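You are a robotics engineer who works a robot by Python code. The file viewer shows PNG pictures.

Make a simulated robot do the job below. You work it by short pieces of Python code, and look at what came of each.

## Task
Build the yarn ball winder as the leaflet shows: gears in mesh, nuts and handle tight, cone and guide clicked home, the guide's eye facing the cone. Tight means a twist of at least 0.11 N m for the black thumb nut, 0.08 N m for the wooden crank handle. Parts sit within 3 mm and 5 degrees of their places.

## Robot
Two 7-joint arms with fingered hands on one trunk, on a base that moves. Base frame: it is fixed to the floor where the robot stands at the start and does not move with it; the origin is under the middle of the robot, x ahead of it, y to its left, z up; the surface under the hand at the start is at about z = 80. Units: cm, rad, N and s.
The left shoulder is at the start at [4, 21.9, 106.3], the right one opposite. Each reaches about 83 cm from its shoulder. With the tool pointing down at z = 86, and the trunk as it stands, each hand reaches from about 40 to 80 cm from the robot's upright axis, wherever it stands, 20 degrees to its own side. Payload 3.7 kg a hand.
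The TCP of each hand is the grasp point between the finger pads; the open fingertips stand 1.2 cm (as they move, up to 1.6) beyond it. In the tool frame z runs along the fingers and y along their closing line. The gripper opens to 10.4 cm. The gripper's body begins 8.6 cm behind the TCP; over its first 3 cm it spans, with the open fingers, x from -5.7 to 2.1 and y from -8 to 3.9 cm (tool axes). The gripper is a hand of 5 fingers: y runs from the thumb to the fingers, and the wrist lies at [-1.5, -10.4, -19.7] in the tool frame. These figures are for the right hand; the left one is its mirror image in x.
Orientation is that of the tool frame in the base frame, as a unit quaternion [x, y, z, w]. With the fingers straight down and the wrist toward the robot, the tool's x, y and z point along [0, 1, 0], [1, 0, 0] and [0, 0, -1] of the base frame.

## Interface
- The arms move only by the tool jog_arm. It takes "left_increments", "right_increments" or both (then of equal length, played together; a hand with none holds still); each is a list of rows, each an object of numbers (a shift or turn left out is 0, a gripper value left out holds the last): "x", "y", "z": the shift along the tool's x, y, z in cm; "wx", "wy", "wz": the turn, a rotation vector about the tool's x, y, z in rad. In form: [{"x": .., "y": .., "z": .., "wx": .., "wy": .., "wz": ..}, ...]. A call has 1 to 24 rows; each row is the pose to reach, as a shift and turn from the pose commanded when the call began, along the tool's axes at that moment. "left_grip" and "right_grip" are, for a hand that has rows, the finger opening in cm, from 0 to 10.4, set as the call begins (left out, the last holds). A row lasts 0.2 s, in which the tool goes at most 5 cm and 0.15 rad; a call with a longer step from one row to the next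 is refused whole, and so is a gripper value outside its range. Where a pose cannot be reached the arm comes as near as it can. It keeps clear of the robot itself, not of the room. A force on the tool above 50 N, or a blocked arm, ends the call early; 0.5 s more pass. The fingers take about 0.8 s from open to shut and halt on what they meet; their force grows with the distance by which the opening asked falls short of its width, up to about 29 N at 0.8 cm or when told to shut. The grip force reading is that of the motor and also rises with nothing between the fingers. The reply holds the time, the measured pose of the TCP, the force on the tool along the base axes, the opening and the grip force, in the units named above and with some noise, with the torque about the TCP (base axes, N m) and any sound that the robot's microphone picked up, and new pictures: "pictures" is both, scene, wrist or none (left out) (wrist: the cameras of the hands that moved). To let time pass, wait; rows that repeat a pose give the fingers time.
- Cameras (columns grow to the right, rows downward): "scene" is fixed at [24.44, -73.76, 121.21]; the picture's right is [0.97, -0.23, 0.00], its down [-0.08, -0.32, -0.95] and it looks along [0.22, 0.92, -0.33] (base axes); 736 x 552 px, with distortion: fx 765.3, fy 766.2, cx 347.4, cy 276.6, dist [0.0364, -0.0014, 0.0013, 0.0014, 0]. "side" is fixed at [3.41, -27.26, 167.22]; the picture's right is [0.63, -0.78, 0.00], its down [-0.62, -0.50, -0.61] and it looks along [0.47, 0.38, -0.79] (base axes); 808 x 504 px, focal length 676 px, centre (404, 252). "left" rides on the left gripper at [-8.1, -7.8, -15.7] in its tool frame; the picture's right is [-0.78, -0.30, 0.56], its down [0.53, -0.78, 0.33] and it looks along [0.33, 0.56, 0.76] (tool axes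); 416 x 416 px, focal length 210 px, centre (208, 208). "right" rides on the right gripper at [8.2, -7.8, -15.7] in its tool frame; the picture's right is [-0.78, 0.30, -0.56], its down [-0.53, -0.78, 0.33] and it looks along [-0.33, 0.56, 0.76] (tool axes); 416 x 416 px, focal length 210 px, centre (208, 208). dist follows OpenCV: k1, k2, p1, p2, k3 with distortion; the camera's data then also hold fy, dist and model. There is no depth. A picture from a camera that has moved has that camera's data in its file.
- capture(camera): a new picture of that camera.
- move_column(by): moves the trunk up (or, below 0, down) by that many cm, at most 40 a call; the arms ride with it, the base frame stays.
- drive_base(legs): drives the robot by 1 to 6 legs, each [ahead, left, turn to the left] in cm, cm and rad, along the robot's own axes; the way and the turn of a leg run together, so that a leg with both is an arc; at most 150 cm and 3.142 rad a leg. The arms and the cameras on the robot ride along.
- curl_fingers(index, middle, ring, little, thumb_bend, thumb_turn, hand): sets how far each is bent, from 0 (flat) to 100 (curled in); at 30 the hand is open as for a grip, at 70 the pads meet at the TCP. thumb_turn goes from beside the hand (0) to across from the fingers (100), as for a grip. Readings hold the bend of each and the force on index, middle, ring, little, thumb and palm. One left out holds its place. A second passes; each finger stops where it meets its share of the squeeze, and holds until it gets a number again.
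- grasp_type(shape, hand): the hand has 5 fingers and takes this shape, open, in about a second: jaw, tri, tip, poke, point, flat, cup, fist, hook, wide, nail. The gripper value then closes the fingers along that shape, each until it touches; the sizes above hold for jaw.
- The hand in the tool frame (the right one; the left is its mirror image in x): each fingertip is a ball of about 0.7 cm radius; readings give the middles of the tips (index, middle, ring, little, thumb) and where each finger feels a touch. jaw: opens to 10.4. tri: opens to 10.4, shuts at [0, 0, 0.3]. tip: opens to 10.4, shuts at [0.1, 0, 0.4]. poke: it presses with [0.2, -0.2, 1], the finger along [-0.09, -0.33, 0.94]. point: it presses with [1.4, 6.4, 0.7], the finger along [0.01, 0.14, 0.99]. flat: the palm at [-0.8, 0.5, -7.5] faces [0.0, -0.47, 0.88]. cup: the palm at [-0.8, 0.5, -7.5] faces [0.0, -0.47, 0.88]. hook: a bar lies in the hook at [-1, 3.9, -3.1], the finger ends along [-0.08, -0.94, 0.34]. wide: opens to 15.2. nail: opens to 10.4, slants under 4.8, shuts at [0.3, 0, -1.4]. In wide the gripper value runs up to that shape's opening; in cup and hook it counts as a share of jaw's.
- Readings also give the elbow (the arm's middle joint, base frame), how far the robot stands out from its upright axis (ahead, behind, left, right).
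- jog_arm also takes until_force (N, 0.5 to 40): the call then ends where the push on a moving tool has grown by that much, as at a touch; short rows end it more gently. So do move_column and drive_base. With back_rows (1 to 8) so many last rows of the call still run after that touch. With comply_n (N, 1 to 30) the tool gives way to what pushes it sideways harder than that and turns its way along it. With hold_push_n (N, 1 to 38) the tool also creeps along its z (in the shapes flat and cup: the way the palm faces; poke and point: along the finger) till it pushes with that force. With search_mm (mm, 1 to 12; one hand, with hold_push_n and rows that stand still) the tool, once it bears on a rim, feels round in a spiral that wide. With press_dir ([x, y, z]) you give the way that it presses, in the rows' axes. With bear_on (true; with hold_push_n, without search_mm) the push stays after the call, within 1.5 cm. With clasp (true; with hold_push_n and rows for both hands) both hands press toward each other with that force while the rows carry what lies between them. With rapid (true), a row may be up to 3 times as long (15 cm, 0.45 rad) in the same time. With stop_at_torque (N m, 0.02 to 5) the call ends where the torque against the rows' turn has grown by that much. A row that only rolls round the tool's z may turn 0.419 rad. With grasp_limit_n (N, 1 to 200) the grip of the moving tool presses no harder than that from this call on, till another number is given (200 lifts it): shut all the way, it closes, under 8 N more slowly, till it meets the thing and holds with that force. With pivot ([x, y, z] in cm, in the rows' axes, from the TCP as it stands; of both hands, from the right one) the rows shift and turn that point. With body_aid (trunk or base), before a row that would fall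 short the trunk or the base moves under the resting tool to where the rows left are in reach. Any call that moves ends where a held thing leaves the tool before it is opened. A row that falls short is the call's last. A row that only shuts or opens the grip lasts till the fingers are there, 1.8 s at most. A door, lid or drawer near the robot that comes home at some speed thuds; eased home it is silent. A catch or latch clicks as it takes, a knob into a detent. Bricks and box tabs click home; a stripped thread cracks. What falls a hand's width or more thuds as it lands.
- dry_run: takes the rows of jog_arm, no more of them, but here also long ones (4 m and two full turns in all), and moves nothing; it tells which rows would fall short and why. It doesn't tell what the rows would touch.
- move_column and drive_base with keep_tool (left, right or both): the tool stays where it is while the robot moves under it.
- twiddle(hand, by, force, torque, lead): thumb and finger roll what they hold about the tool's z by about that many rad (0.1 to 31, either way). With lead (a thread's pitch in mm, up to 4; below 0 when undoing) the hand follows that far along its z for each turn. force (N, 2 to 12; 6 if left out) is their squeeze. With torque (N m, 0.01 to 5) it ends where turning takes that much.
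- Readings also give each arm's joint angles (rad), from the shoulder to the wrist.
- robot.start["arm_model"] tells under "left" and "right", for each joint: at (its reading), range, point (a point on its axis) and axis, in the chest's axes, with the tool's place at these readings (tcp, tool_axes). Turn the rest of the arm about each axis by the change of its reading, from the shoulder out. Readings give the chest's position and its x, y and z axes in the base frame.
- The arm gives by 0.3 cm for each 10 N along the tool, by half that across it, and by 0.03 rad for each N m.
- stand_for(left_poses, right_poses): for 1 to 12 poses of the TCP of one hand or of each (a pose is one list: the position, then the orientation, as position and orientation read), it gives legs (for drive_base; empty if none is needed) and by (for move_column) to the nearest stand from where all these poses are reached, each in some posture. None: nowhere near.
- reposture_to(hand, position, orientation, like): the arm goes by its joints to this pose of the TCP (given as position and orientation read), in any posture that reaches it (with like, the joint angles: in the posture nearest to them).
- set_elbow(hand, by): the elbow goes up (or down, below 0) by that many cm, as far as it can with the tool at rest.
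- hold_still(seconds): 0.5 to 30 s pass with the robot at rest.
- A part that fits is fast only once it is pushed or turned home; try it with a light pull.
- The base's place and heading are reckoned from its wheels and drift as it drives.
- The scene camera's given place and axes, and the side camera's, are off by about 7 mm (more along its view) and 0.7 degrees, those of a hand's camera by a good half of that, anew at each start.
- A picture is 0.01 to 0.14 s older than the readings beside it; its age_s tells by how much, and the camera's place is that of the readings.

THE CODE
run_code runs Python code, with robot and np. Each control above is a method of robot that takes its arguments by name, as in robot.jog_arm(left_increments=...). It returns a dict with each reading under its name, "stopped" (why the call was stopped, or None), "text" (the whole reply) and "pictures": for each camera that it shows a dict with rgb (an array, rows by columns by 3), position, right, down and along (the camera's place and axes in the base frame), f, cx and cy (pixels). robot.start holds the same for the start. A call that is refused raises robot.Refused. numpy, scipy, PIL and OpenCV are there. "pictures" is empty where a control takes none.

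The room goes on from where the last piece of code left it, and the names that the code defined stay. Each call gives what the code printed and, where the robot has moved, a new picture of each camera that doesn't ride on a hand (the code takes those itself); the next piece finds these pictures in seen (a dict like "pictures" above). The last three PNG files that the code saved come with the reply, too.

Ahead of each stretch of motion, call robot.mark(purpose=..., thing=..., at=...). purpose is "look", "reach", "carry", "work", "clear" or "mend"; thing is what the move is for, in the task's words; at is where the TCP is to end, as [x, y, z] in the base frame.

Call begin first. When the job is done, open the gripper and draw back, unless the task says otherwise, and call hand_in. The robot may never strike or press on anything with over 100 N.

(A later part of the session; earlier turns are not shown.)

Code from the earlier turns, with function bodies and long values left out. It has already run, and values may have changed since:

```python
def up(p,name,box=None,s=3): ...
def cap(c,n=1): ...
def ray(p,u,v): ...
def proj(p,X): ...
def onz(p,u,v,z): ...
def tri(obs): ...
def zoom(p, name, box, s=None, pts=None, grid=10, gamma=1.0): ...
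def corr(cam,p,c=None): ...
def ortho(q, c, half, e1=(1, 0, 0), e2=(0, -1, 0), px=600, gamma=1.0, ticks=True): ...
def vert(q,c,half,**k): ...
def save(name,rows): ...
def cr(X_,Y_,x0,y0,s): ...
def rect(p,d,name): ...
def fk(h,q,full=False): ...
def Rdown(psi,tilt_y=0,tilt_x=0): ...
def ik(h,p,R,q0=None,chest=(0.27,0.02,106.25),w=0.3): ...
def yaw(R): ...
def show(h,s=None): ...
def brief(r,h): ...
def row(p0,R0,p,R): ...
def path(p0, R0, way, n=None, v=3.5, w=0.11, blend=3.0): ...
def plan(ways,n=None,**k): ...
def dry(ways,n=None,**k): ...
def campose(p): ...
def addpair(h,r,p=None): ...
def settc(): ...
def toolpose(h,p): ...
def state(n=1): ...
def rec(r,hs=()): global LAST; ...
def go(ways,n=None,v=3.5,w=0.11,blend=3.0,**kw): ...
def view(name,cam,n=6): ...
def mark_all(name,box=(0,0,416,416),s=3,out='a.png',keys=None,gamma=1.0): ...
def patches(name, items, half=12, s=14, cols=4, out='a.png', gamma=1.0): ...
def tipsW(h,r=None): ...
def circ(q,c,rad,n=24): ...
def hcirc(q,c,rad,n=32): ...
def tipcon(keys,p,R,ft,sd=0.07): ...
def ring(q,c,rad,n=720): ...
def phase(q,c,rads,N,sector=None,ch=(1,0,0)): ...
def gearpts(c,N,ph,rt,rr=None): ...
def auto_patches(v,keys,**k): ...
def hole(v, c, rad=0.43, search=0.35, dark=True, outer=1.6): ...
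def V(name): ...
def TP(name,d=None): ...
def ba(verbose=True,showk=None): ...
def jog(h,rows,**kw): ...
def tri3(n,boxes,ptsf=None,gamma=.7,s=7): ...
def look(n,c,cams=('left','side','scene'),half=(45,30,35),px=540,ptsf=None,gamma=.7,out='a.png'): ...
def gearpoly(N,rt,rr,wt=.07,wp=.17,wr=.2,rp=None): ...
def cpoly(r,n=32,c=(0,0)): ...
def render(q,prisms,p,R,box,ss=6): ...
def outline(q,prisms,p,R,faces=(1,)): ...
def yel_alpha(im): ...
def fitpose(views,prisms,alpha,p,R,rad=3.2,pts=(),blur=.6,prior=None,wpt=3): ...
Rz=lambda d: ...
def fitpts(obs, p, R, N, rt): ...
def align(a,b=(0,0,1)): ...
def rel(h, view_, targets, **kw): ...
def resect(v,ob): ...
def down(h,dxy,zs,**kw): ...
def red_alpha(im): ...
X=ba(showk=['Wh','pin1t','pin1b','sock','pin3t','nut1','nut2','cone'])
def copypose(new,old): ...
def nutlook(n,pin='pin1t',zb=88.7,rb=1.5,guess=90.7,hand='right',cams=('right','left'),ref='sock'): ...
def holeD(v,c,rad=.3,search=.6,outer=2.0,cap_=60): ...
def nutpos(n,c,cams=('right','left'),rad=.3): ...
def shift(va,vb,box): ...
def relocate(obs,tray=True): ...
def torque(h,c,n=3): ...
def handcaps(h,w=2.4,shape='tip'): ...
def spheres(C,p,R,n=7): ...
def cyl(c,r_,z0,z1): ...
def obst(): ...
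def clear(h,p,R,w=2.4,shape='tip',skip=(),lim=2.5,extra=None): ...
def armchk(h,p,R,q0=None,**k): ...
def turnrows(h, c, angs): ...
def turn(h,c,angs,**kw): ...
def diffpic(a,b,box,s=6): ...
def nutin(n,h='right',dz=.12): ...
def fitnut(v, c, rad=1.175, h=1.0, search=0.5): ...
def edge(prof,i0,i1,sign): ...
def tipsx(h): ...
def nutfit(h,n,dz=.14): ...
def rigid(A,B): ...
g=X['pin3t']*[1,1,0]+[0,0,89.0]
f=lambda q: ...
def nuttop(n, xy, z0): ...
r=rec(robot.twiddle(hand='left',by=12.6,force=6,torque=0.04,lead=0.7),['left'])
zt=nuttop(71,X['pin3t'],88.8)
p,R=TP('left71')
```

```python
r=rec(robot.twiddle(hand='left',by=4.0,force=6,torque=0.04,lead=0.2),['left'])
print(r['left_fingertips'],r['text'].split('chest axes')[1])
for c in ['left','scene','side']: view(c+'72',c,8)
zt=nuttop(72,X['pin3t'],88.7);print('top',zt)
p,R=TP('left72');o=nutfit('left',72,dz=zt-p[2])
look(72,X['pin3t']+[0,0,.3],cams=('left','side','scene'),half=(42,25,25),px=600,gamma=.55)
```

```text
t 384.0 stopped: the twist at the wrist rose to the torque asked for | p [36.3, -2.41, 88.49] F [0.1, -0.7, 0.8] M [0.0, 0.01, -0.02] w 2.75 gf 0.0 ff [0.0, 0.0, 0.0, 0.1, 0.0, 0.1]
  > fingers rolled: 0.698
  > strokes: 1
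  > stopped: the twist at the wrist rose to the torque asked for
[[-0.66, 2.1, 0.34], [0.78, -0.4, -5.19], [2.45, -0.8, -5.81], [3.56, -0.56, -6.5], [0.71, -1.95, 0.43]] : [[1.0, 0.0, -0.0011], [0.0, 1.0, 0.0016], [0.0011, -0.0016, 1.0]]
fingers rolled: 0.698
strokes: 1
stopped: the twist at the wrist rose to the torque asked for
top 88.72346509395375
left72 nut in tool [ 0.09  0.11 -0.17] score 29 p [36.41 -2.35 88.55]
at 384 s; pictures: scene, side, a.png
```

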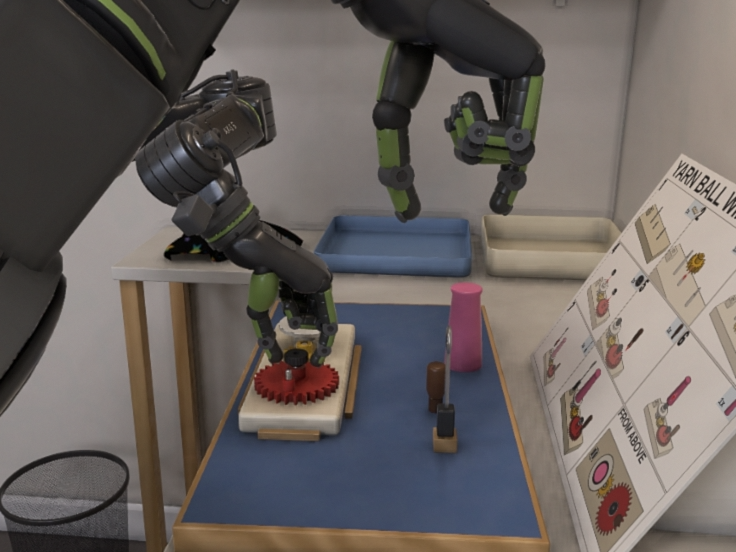

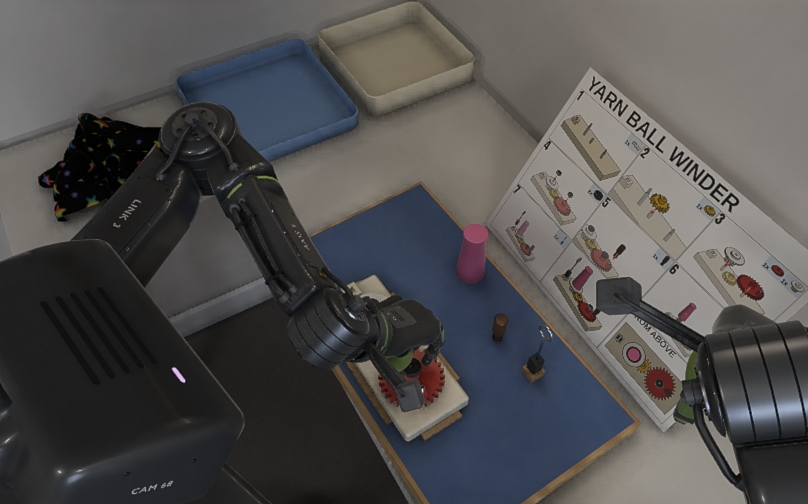

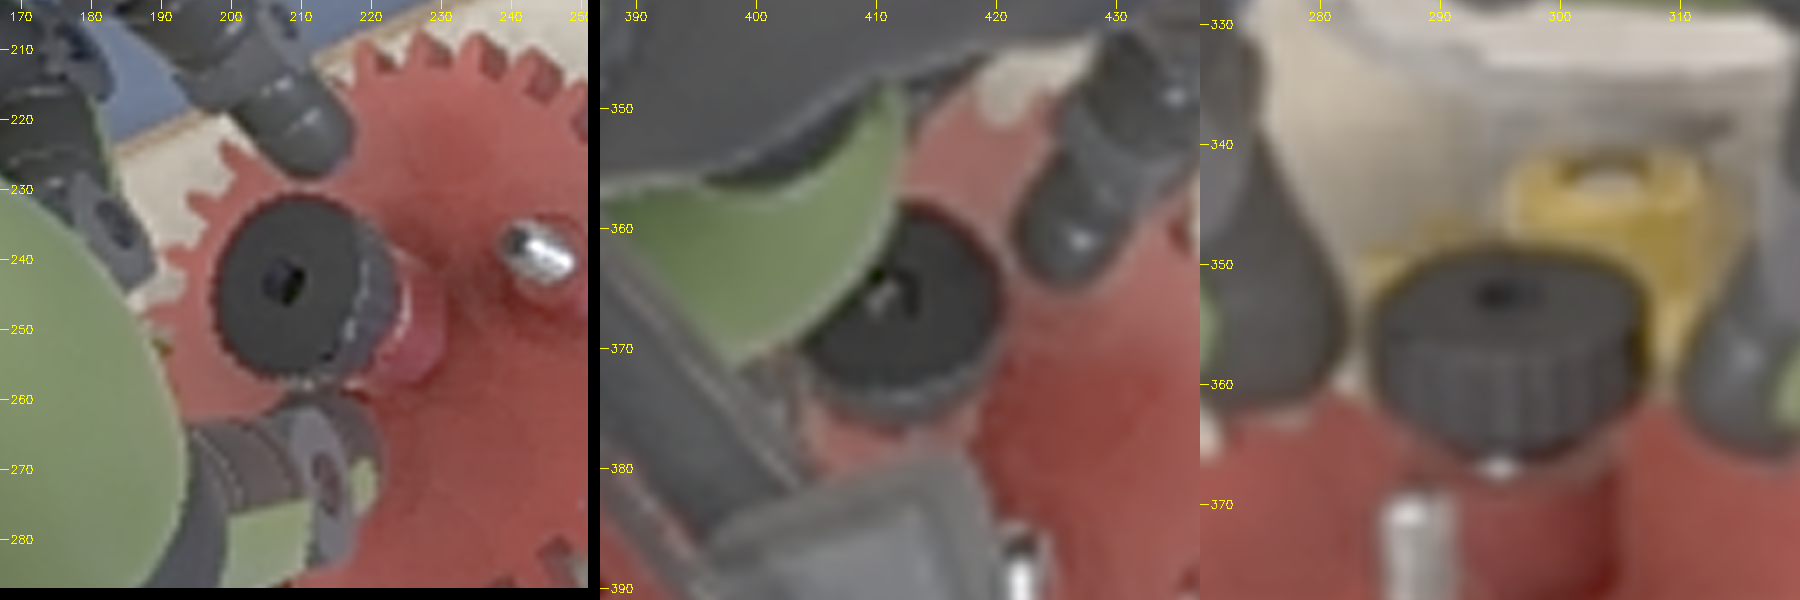

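```python
r=jog('left',[{'x':.08,'z':-.02},{'x':.11,'z':-.04},{'x':.11,'z':-.04}],left_grip=3.3,grasp_limit_n=10)
print(r['left_fingertips'])
o=nutfit('left',73,dz=.18);print(holeD('left73',TP('left73')[0]+[0,0,.18],.3))
ft=r['left_fingertips']
if abs(ft[0][0])<.2 and abs(ft[4][0])<.2 and abs(o[0]+.02)<.2:
    dx=float(o[0]+.02) if abs(o[0]+.02)>.04 else 0
    r=jog('left',[{'x':dx}]*6,left_grip=0,grasp_limit_n=10);print(r['left_fingertips'],tipsx('left'))
    o=nutfit('left',74,dz=.18);print(holeD('left74',TP('left74')[0]+[0,0,.18],.3))
    q=V('left74');p,R=TP('left74');c=p+R@o
    pts=np.vstack([hcirc(q,c,1.15,36),hcirc(q,c-[0,0,1],1.15,36)]+[circ(q,p+R@np.array(r['left_fingertips'][i]),.7) for i in (0,4)])
    save('a.png',[[zoom(q,None,(186,212,240,276),11,pts=pts,gamma=.55),zoom(V('left70'),None,(186,212,240,276),11,gamma=.55)]])
```

```text
t 384.9 stopped: None | p [36.29, -2.42, 88.49] F [0.3, -0.4, 0.4] M [0.0, 0.03, -0.02] w 3.19 gf 0.1 ff [0.0, 0.2, 0.0, 0.0, 0.0, 0.0]
  > left joints allow a turn about the tool's z of: [4.363, -1.745]
[[0.01, 2.31, 0.42], [0.94, -0.38, -4.66], [2.49, -0.68, -5.46], [3.54, -0.76, -6.13], [-0.01, -2.41, 0.3]]
left73 nut in tool [-0.02  0.03 -0.18] score 28 p [36.47 -2.21 88.66]
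(208.25, 243.22)
t 387.2 stopped: None | p [36.33, -2.44, 88.46] F [1.4, -0.6, -0.2] M [-0.02, -0.03, -0.02] w 2.25 gf 10.4 ff [10.4, 0.1, 0.1, 0.0, 8.5, 0.1]
  > left_touch: [[0.03, 1.29, 0.43], -, -, -, [0.08, -1.26, 0.25]]
  > left joints allow a turn about the tool's z of: [4.363, -1.745]
[[-0.02, 1.8, 0.39], [0.89, -0.28, -5.78], [2.47, -0.5, -6.48], [3.69, -0.66, -6.99], [0.05, -1.67, 0.16]] 0.015000000000000001
left74 nut in tool [-0.02  0.05 -0.18] score 30 p [36.51 -2.23 88.64]
(208.46, 243.26)
at 387 s; pictures: scene, side, a.png
```

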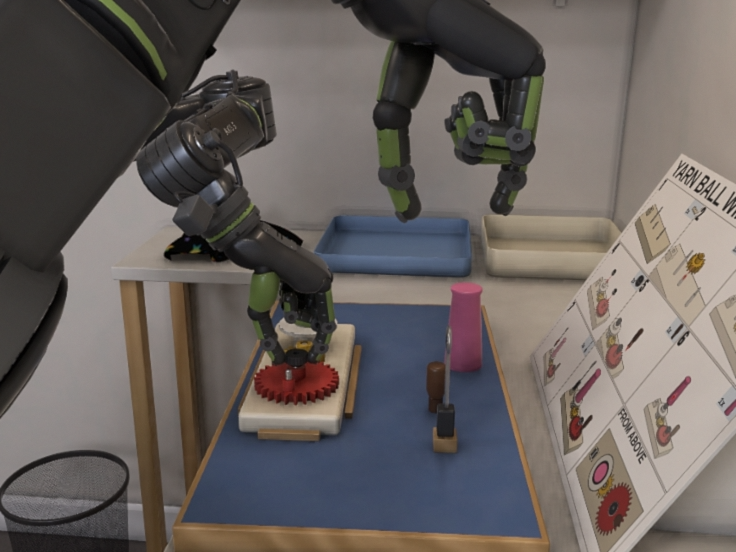

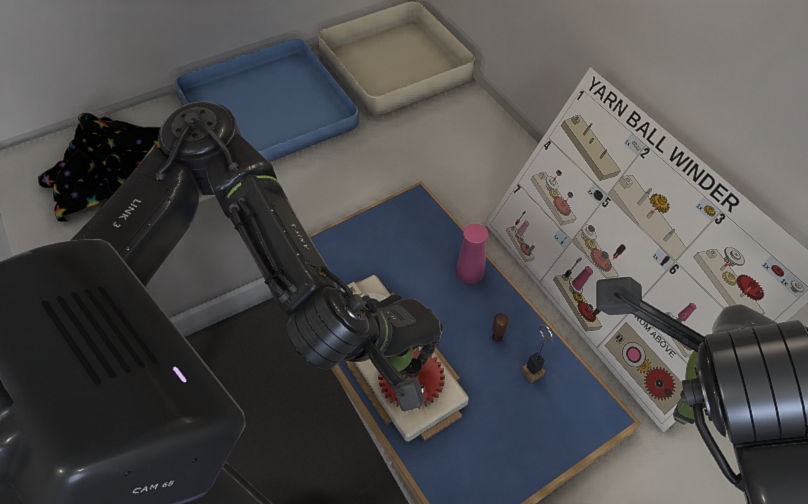

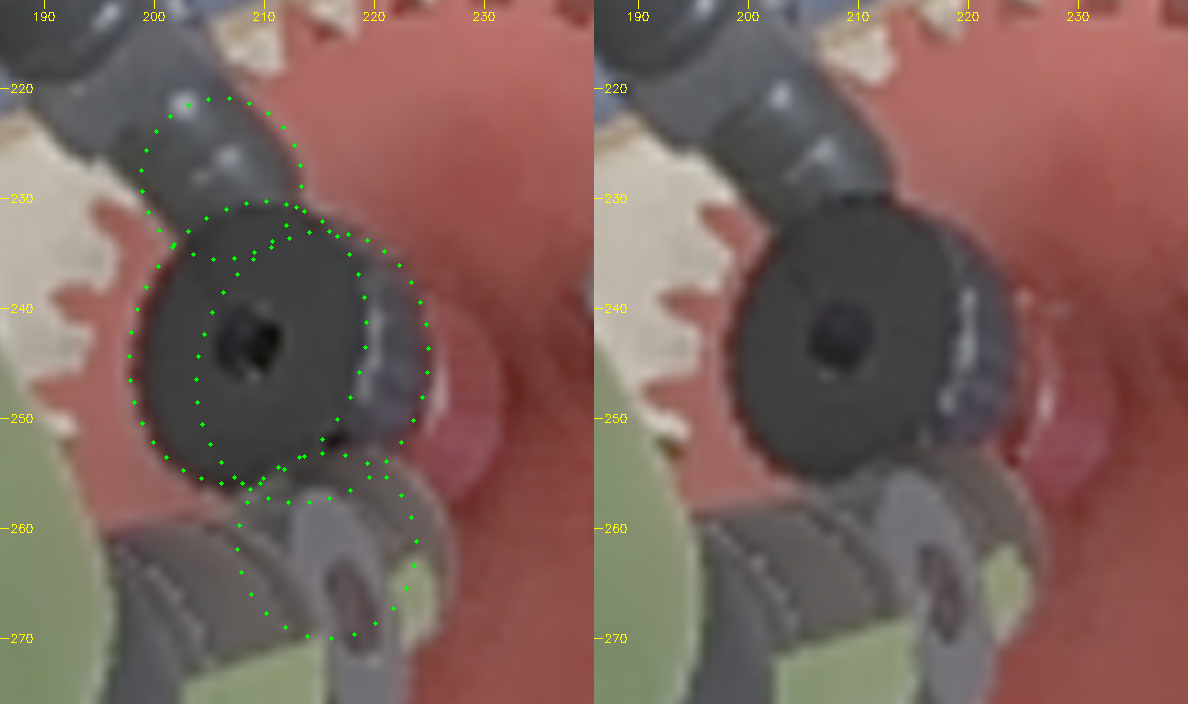

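```python
r=jog('left',[{'x':0}]*5,left_grip=0,grasp_limit_n=20);print(r['left_fingertips'],tipsx('left'))
o=nutfit('left',75,dz=.18)
piv=[0,.05,.3]
if abs(tipsx('left')-o[0])<.13 and r['left_gripper_force']>17:
    a=turnrows('left',piv,np.arange(1,13)*.03)
    y0=yaw(state()['left'][1])
    r=jog('left',a['rows'],pivot=a['pivot'],stop_at_torque=0.125,until_force=6)
    print('turned',y0-yaw(state()['left'][1]),r['left_fingertips'],tipsx('left'))
    T1=torque('left',piv,n=2)
    o=nutfit('left',76,dz=.18)
```

```text
t 388.4 stopped: None | p [36.38, -2.45, 88.59] F [0.2, -2.3, 0.5] M [0.0, 0.0, -0.03] w 1.99 gf 20.0 ff [18.7, 0.1, 0.1, 0.0, 16.3, 0.0]
  > left_touch: [[0.07, 1.26, 0.4], -, -, -, [-0.03, -1.15, 0.2]]
  > left joints allow a turn about the tool's z of: [4.363, -1.745]
[[0.02, 1.71, 0.37], [0.94, -0.24, -5.94], [2.51, -0.42, -6.67], [3.72, -0.52, -7.09], [-0.15, -1.64, 0.2]] -0.065
left75 nut in tool [ 0.13  0.01 -0.18] score 28 p [36.45 -2.27 88.48]
at 388 s; pictures: scene, side
```

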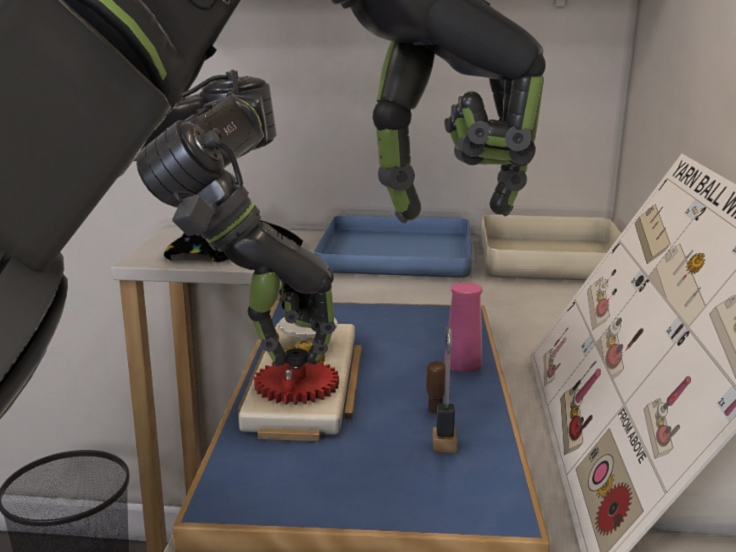

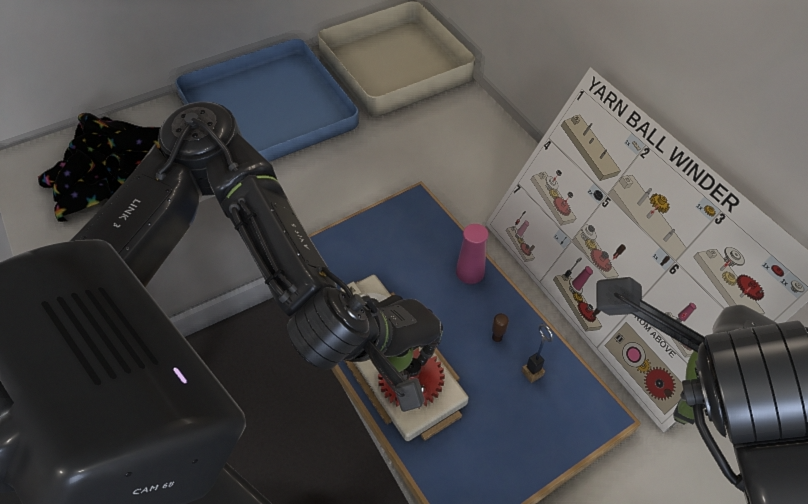

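```python
piv=[.05,.03,.3]
a=turnrows('left',piv,np.array([0,.02,.05,.08,.11,.14]))
for i,rw in enumerate(a['rows']): rw['x']=.1*min(1,(i+1)/2)
y0=yaw(state()['left'][1])
r=jog('left',a['rows'],pivot=a['pivot'],stop_at_torque=0.125,until_force=6)
print('turned',y0-yaw(state()['left'][1]),r['left_fingertips'],tipsx('left'))
T1=torque('left',piv,n=1)
o=nutfit('left',76,dz=.18)
save('a.png',[[zoom(V('left%d'%n),None,(186,212,240,276),11,gamma=.55) for n in (74,75,76)]])
```

```text
t 390.1 stopped: None | p [36.35, -2.4, 88.6] F [3.1, -3.1, 0.4] M [-0.02, -0.08, 0.04] w 1.88 gf 19.8 ff [19.9, 0.1, 0.1, 0.0, 16.5, 0.1]
  > left_touch: [[0.08, 1.35, 0.39], -, -, -, [0.02, -1.11, 0.18]]
  > left joints allow a turn about the tool's z of: [4.189, -1.571]
turned 7.588839640917529 [[0.02, 1.71, 0.37], [0.94, -0.24, -5.94], [2.51, -0.42, -6.67], [3.72, -0.52, -7.09], [-0.13, -1.57, 0.17]] -0.055
Mz [-0.01] F tool [-1.98  3.59  0.04] T -0.008 ff [20.0, 0.0, 0.0, 0.0, 16.4, 0.0] tips [[0.02, 1.71, 0.37], [0.94, -0.24, -5.94], [2.51, -0.42, -6.67], [3.72, -0.52, -7.09], [-0.12, -1.58, 0.18]] [[0.06, 1.25, 0.34], None, None, None, [0.02, -1.09, 0.27]]
left76 nut in tool [ 0.14  0.04 -0.18] score 26 p [36.47 -2.22 88.53]
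at 391 s; pictures: scene, side, a.png
```

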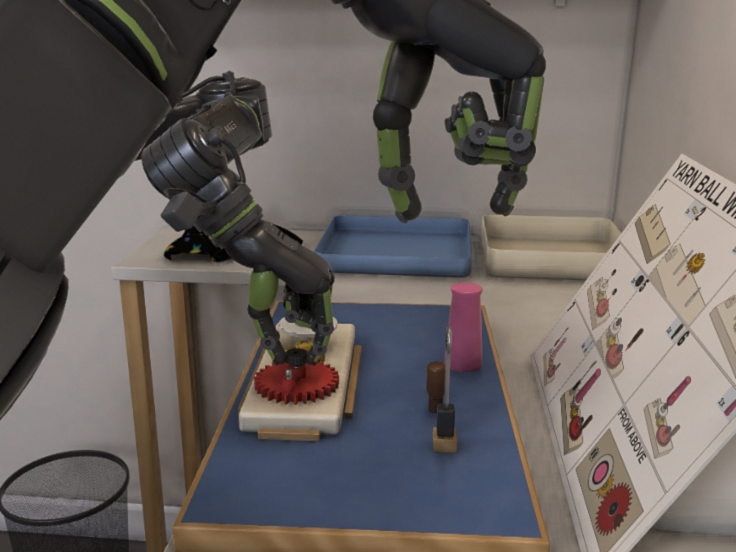

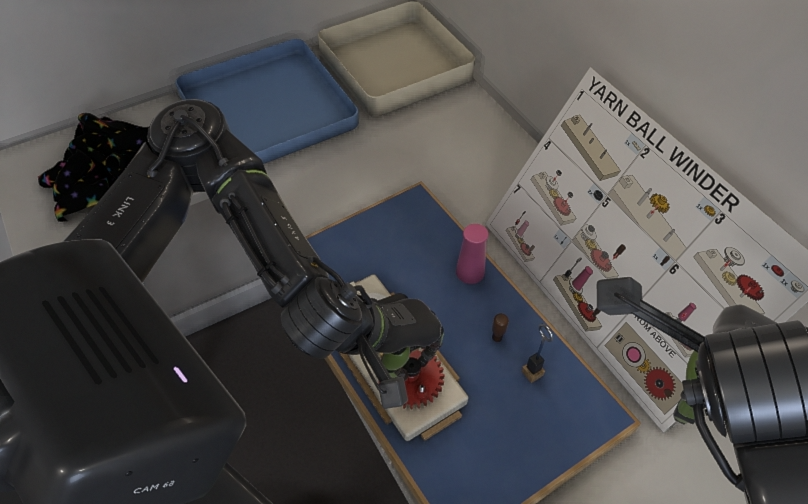

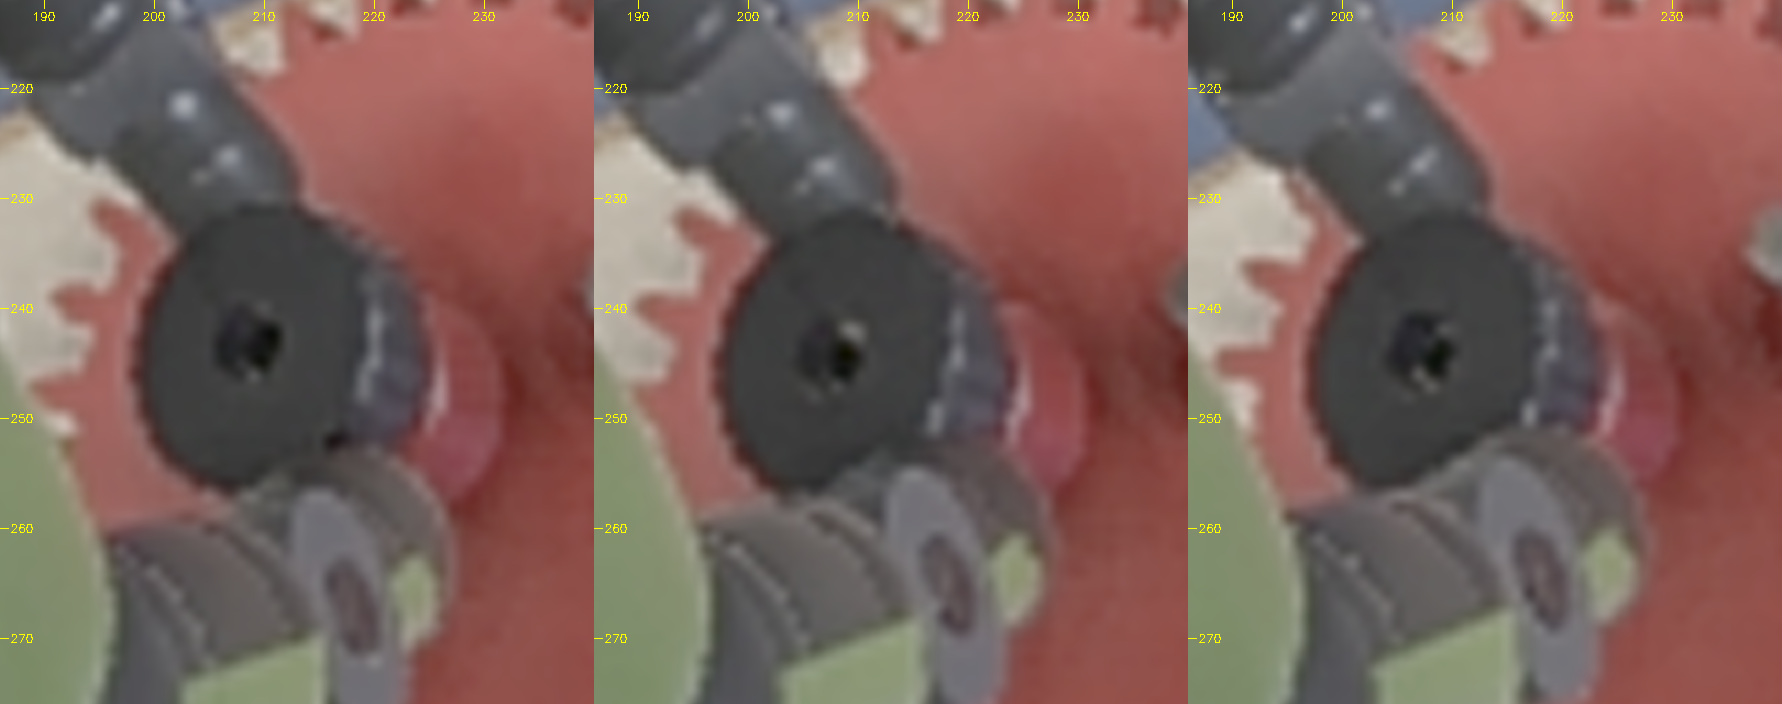

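```python
piv=[.1,.05,.3]
a=turnrows('left',piv,np.arange(1,10)*.03)
for i,rw in enumerate(a['rows']): rw['x']=.05*min(1,(i+1)/2);rw['y']=.08*min(1,(i+1)/3)
y0=yaw(state()['left'][1])
r=jog('left',a['rows'],pivot=a['pivot'],stop_at_torque=0.115,until_force=6)
print('turned',y0-yaw(state()['left'][1]),r['left_fingertips'],tipsx('left'))
T1=torque('left',piv,n=2)
o=nutfit('left',77,dz=.18)
save('a.png',[[zoom(V('left%d'%n),None,(186,212,240,276),11,gamma=.55) for n in (75,76,77)]])
```

```text
t 392.7 stopped: None | p [36.31, -2.39, 88.52] F [-2.9, -4.5, -0.2] M [0.0, 0.0, 0.02] w 1.83 gf 20.1 ff [19.6, 0.1, 0.0, 0.0, 19.1, 0.0]
  > left_touch: [[0.11, 1.3, 0.43], -, -, -, [0.11, -1.11, 0.13]]
  > left joints allow a turn about the tool's z of: [4.014, -2.269]
turned 15.817427061628361 [[0.02, 1.71, 0.37], [0.94, -0.24, -5.94], [2.51, -0.42, -6.67], [3.72, -0.52, -7.09], [-0.04, -1.66, 0.14]] -0.01
Mz [-0.02, 0.03] F tool [-5.58  0.83 -0.09] T 0.009 ff [19.7, 0.0, 0.1, 0.0, 19.0, 0.0] tips [[0.02, 1.71, 0.37], [0.94, -0.24, -5.94], [2.51, -0.42, -6.67], [3.72, -0.52, -7.09], [-0.04, -1.66, 0.14]] [[0.1, 1.39, 0.34], None, None, None, [0.09, -1.1, 0.14]]
left77 nut in tool [ 0.18  0.   -0.18] score 24 p [36.46 -2.24 88.52]
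at 394 s; pictures: scene, side, a.png
```

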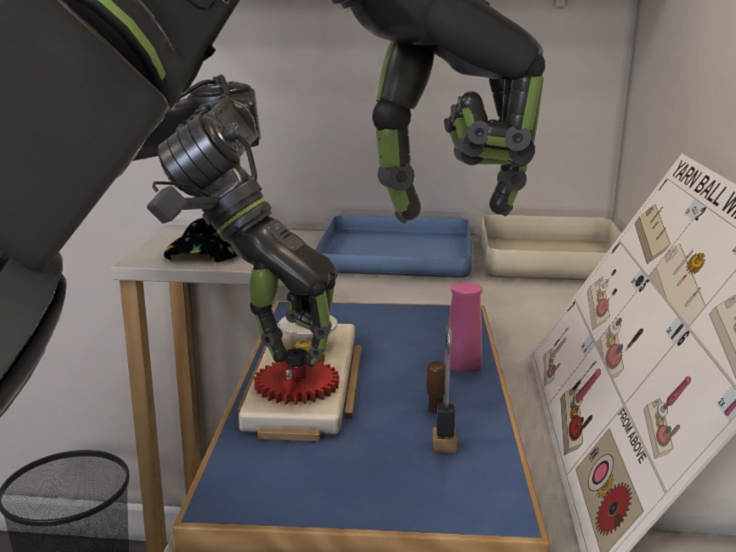

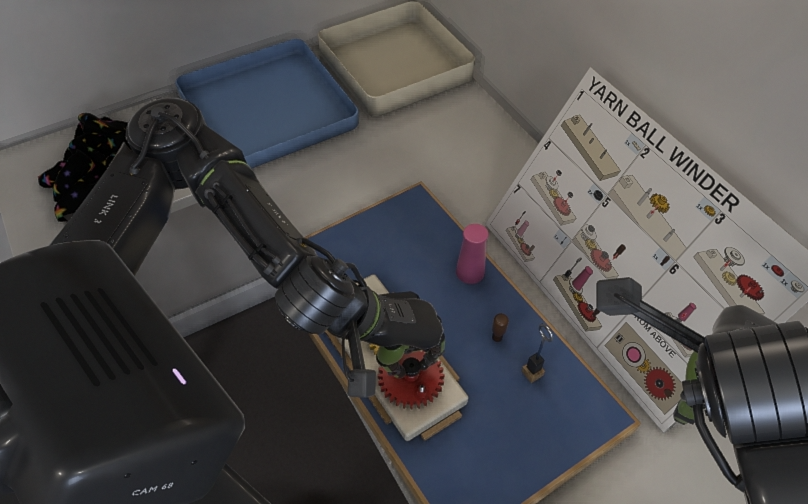

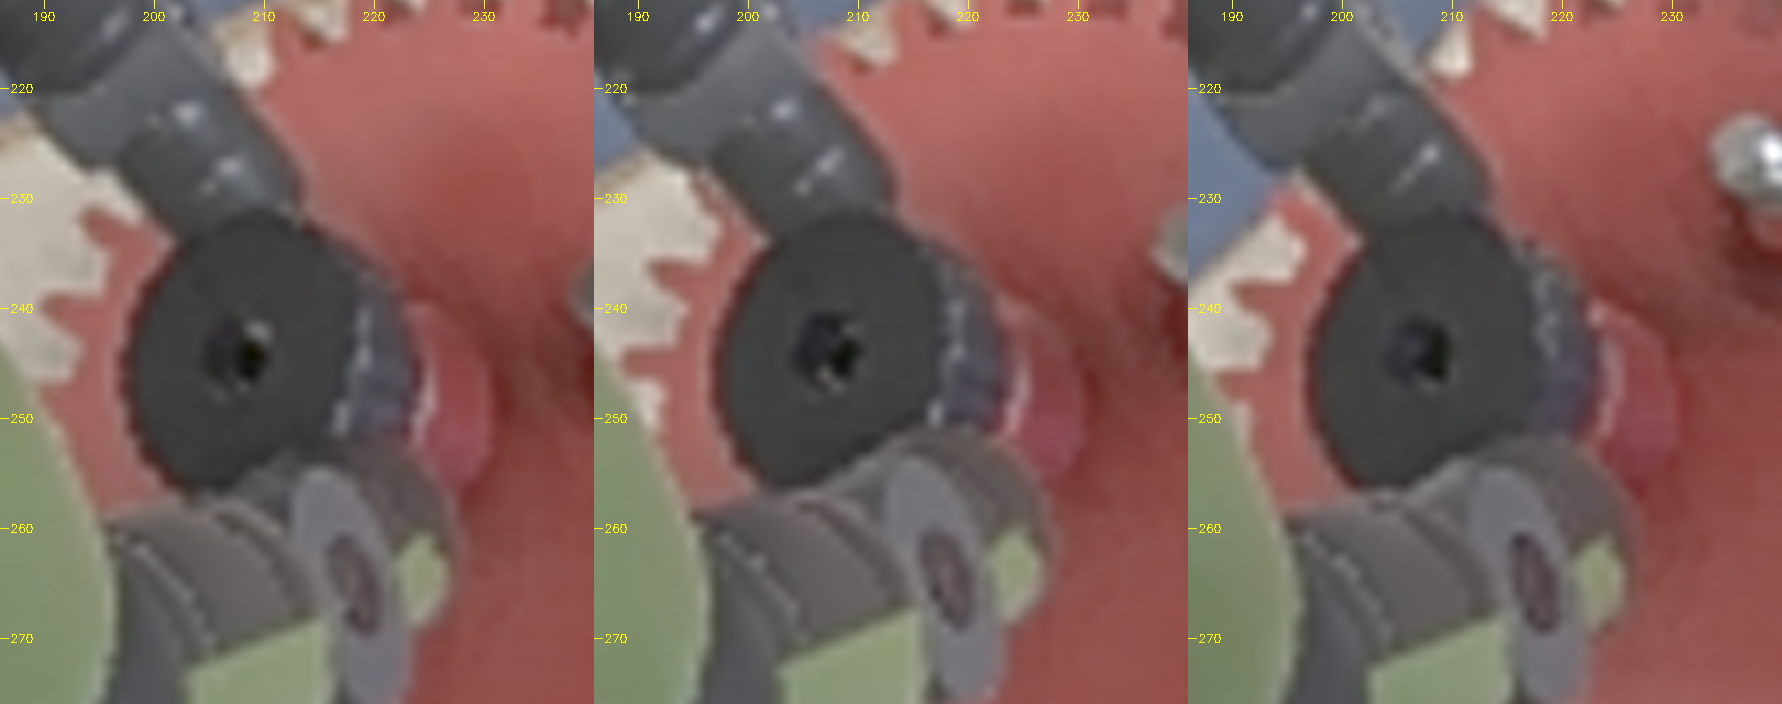

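```python
piv=[.15,.03,.3]
a=turnrows('left',piv,np.arange(1,17)*.03)
for i,rw in enumerate(a['rows']): rw['x']=-.16*min(1,(i+1)/3)
y0=yaw(state()['left'][1])
r=jog('left',a['rows'],pivot=a['pivot'],stop_at_torque=0.12,until_force=8)
print('turned',y0-yaw(state()['left'][1]),'yaw',yaw(state()['left'][1]),r['left_fingertips'],tipsx('left'))
T1=torque('left',piv,n=2)
o=nutfit('left',78,dz=.18)
view('scene78','scene',8)
save('a.png',[[zoom(V('left%d'%n),None,(186,212,240,276),11,gamma=.55) for n in (77,78)]+[zoom(V('scene78'),None,(269,325,323,389),11,gamma=.55)]])
```

```text
t 397.4 stopped: None | p [36.26, -2.34, 88.53] F [-3.1, -3.0, -1.2] M [-0.1, 0.01, 0.0] w 2.04 gf 9.1 ff [18.7, 0.0, 0.1, 0.0, 14.9, 0.0]
  > left_touch: [[-0.43, 1.09, 0.41], -, -, -, [0.53, -1.02, 0.25]]
  > left joints allow a turn about the tool's z of: [3.491, -2.618]
turned 27.333332408861587 yaw -59.26198040465235 [[-0.71, 1.44, 0.43], [0.94, -0.24, -5.94], [2.51, -0.42, -6.67], [3.72, -0.52, -7.09], [0.59, -1.47, 0.2]] -0.06
Mz [-0.04, -0.04] F tool [-2.79  1.16  0.11] T -0.037 ff [16.1, 0.0, 0.0, 0.1, 12.3, 0.1] tips [[-0.44, 1.61, 0.34], [0.94, -0.24, -5.94], [2.51, -0.42, -6.67], [3.72, -0.52, -7.09], [0.21, -1.43, 0.18]] [[-0.22, 1.22, 0.41], None, None, None, [0.29, -1.0, 0.24]]
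left78 nut in tool [ 0.29  0.05 -0.18] score 25 p [36.4  -2.2  88.52]
at 399 s; pictures: scene, side, a.png
```

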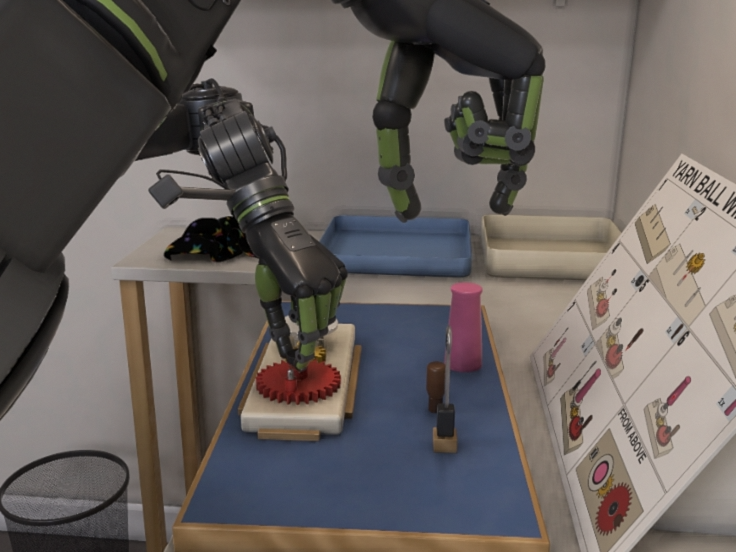

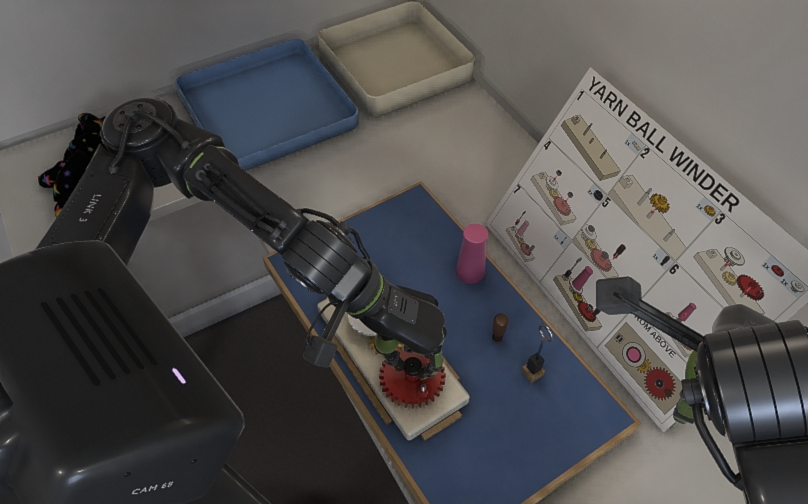

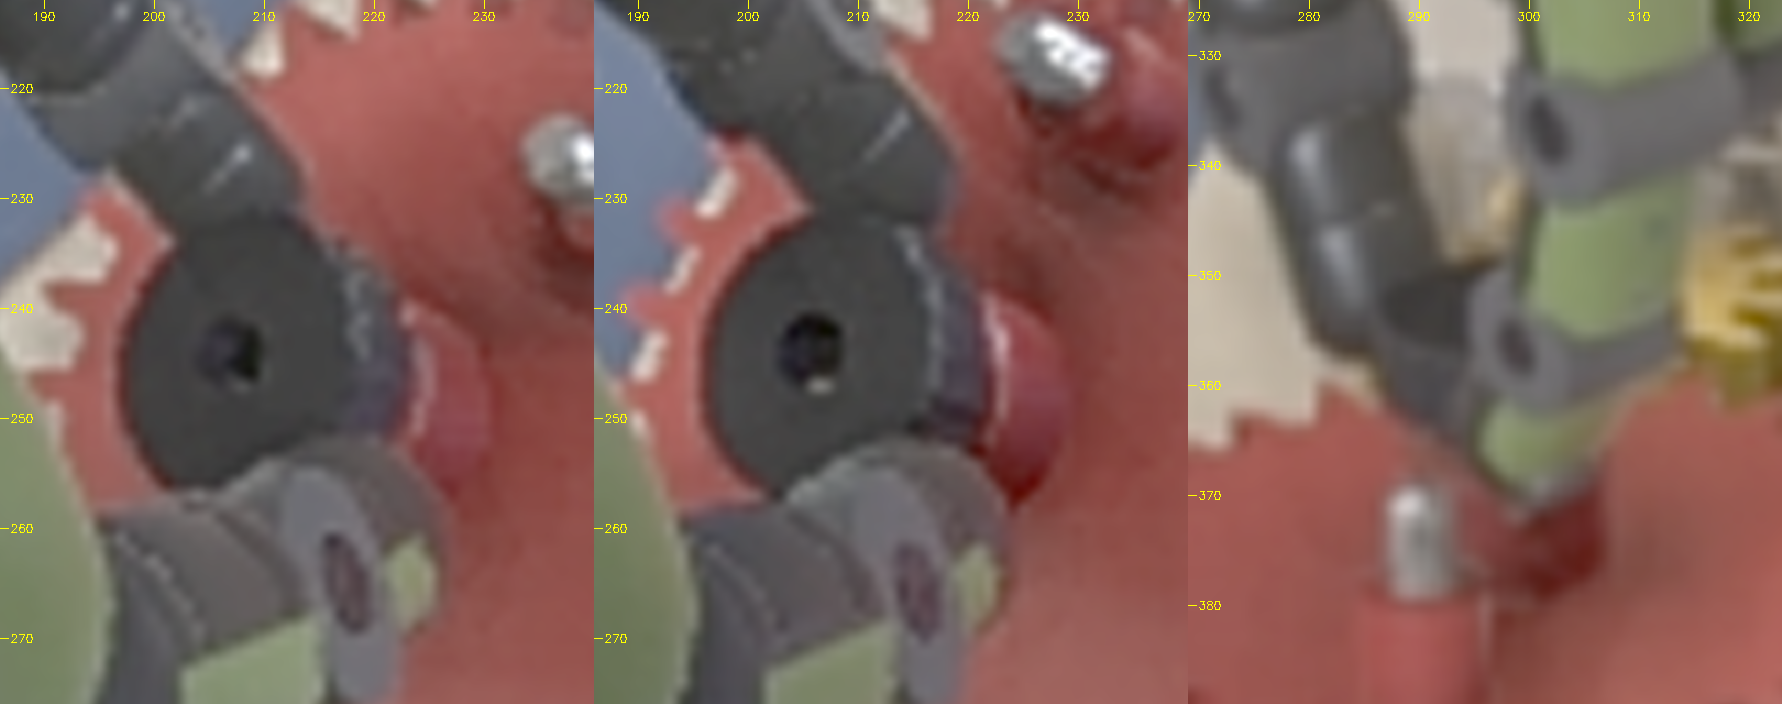

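```python
r=jog('left',[{'x':0}]*3,grasp_limit_n=5);print(r['left_fingertips'])
if max(r['left_finger forces'])<9:
    r=jog('left',[{'x':0}],left_grip=3.3);print(r['left_fingertips'])
o=nutfit('left',79,dz=.18)
view('scene79','scene',8);view('side79','side',8)
save('a.png',[[zoom(V('left%d'%n),None,(186,212,240,276),11,gamma=.55) for n in (78,79)]+[zoom(V('scene79'),None,(269,325,323,389),11,gamma=.55)]])
```

```text
t 399.6 stopped: None | p [36.37, -2.35, 88.66] F [-1.7, -2.5, -0.2] M [0.03, -0.05, -0.02] w 2.08 gf 5.4 ff [5.9, 0.0, 0.0, 0.1, 4.5, 0.1]
  > left_touch: [[0.03, 1.26, 0.46], -, -, -, [0.07, -1.1, 0.15]]
  > left joints allow a turn about the tool's z of: [3.491, -2.618]
[[0.01, 1.7, 0.43], [0.94, -0.24, -5.94], [2.51, -0.42, -6.67], [3.72, -0.52, -7.09], [-0.21, -1.59, 0.13]]
t 400.9 stopped: None | p [36.46, -2.29, 88.51] F [-0.1, 0.5, 0.5] M [0.0, 0.01, -0.03] w 3.35 gf 0.0 ff [0.1, 0.0, 0.0, 0.0, 0.1, 0.1]
  > left joints allow a turn about the tool's z of: [3.491, -2.618]
[[-0.02, 2.43, 0.41], [0.92, -0.32, -4.89], [2.51, -0.71, -5.63], [3.69, -0.76, -6.23], [-0.08, -2.41, 0.36]]
left79 nut in tool [ 0.21  0.09 -0.18] score 31 p [36.52 -2.18 88.53]
at 401 s; pictures: scene, side, a.png
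```

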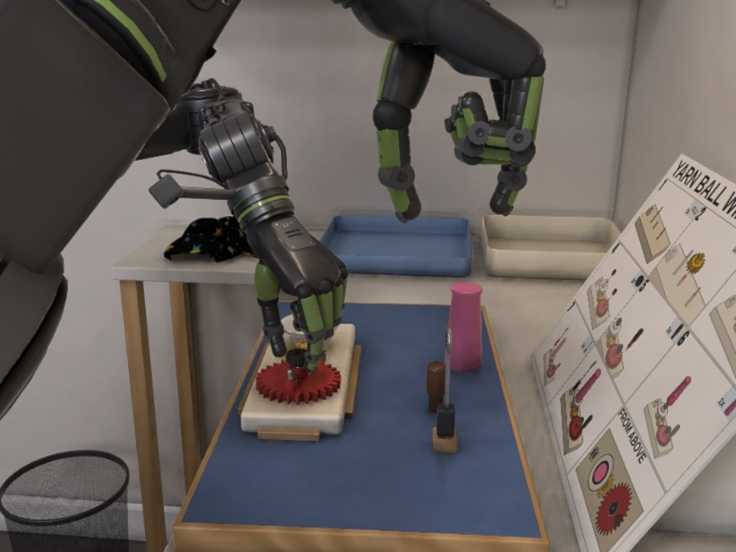

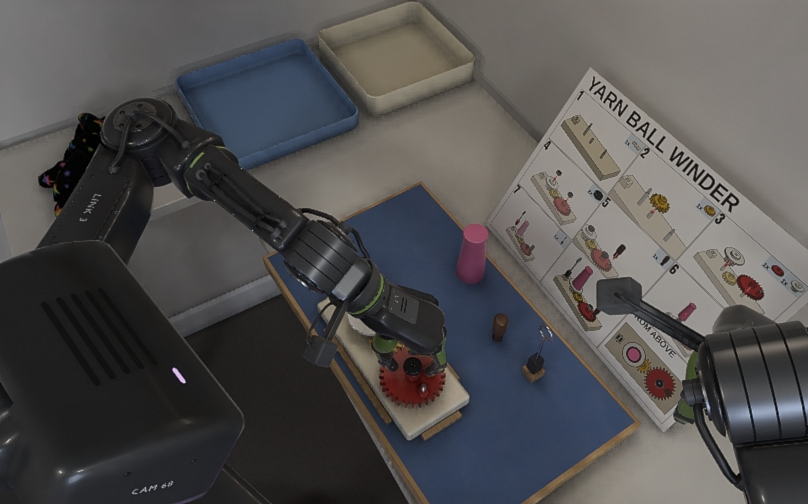

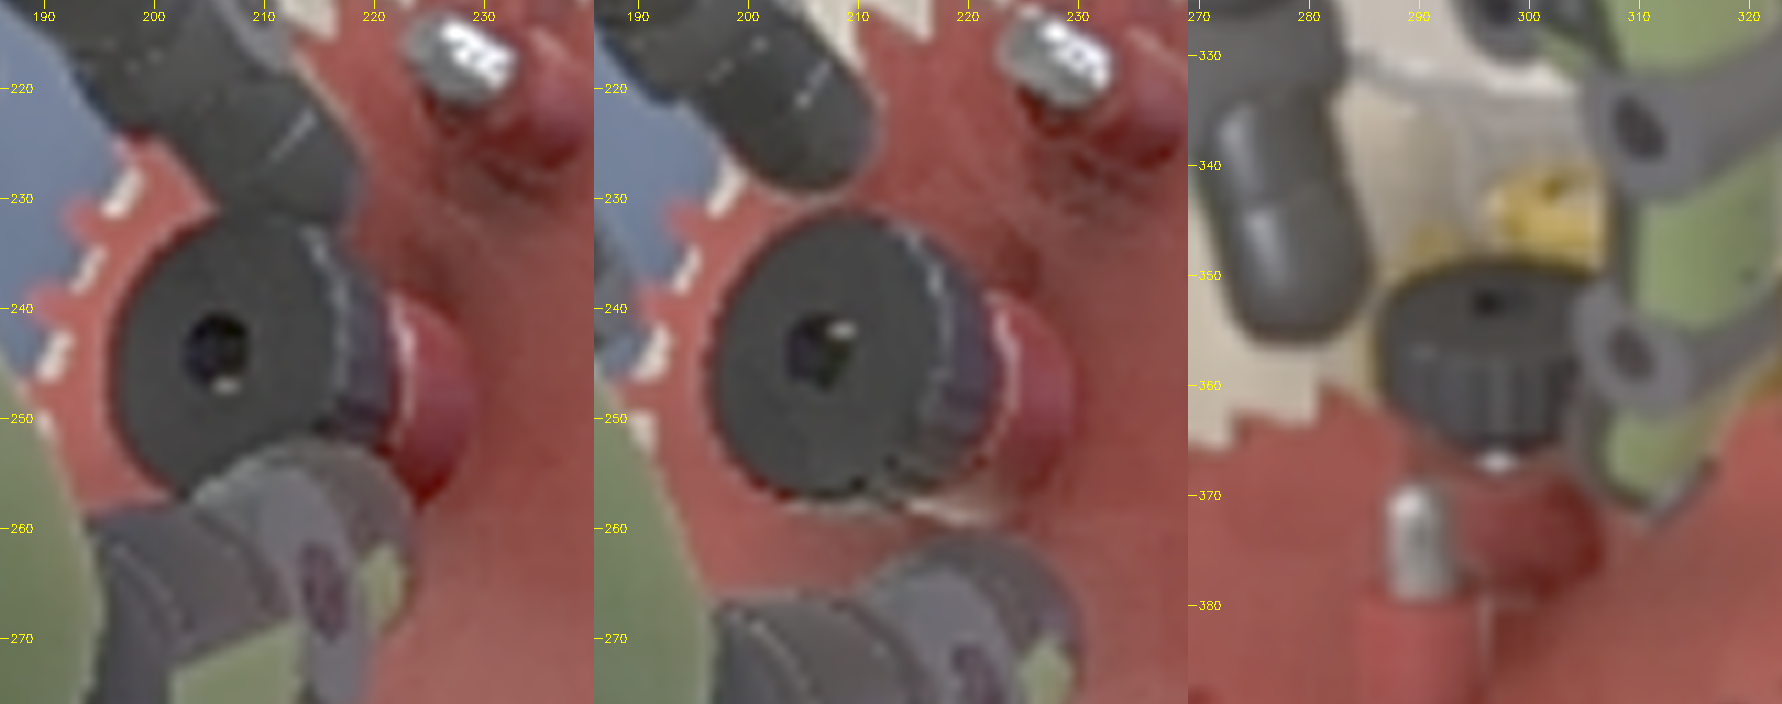

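```python
p,R=TP('left79');c=p+R@o;Rt=Rdown(-4)
P=path(p,R,[(np.array([c[0],c[1],p[2]-.03])-Rt@np.array([0,.04,0]),Rt)],w=.13)
r=rel('left','left79',P)
o=nutfit('left',80,dz=.2)
if abs(o[0])>.12:
    r=jog('left',[{'x':float(o[0]),'y':float(o[1]-.04)}]*2);o=nutfit('left',80,dz=.2)
r=rec(robot.twiddle(hand='left',by=4.9,force=8,torque=0.065,lead=0.5),['left'])
print(r['left_fingertips'])
for c_ in ['left','scene','side']: view(c_+'81',c_,8)
zt=nuttop(81,X['pin3t']+[.15,0,0],88.65);print('top',zt)
p,R=TP('left81');o=nutfit('left',81,dz=zt-p[2])
look(81,X['pin3t']+[0,0,.3],cams=('left','side','scene'),half=(42,25,25),px=600,gamma=.55)
```

```text
t 403.4 stopped: None | p [36.35, -2.17, 88.65] F [-0.4, -0.3, 0.0] M [0.05, 0.0, 0.0] w 3.34 gf 0.1 ff [0.0, 0.1, 0.0, 0.0, 0.0, 0.0]
  > left joints allow a turn about the tool's z of: [4.538, -1.396]
left80 nut in tool [-0.17  0.06 -0.2 ] score 29 p [36.63 -2.14 88.56]
t 404.1 stopped: None | p [36.46, -2.44, 88.51] F [0.1, -0.7, 0.6] M [-0.01, 0.03, -0.05] w 3.34 gf 0.0 ff [0.0, 0.1, 0.0, 0.1, 0.0, 0.0]
  > left joints allow a turn about the tool's z of: [4.538, -1.396]
left80 nut in tool [ 0.11  0.14 -0.2 ] score 30 p [36.56 -2.21 88.5 ]
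t 434.0 stopped: the twist at the wrist rose to the torque asked for | p [36.4, -2.6, 88.62] F [0.8, -0.2, 0.5] M [-0.02, 0.04, 0.0] w 4.25 gf 0.2 ff [0.1, 0.0, 0.1, 0.0, 0.1, 0.1]
  > fingers rolled: 4.73
  > strokes: 9
  > stopped: the twist at the wrist rose to the torque asked for
[[-0.06, 2.79, 0.4], [0.8, -0.43, -4.75], [2.46, -0.74, -5.51], [3.65, -0.77, -6.24], [0.01, -2.88, 0.27]]
top 88.67491323315505
left81 nut in tool [ 0.13  0.09 -0.12] score 29 p [36.49 -2.47 88.55]
at 434 s; pictures: scene, side, a.png
```

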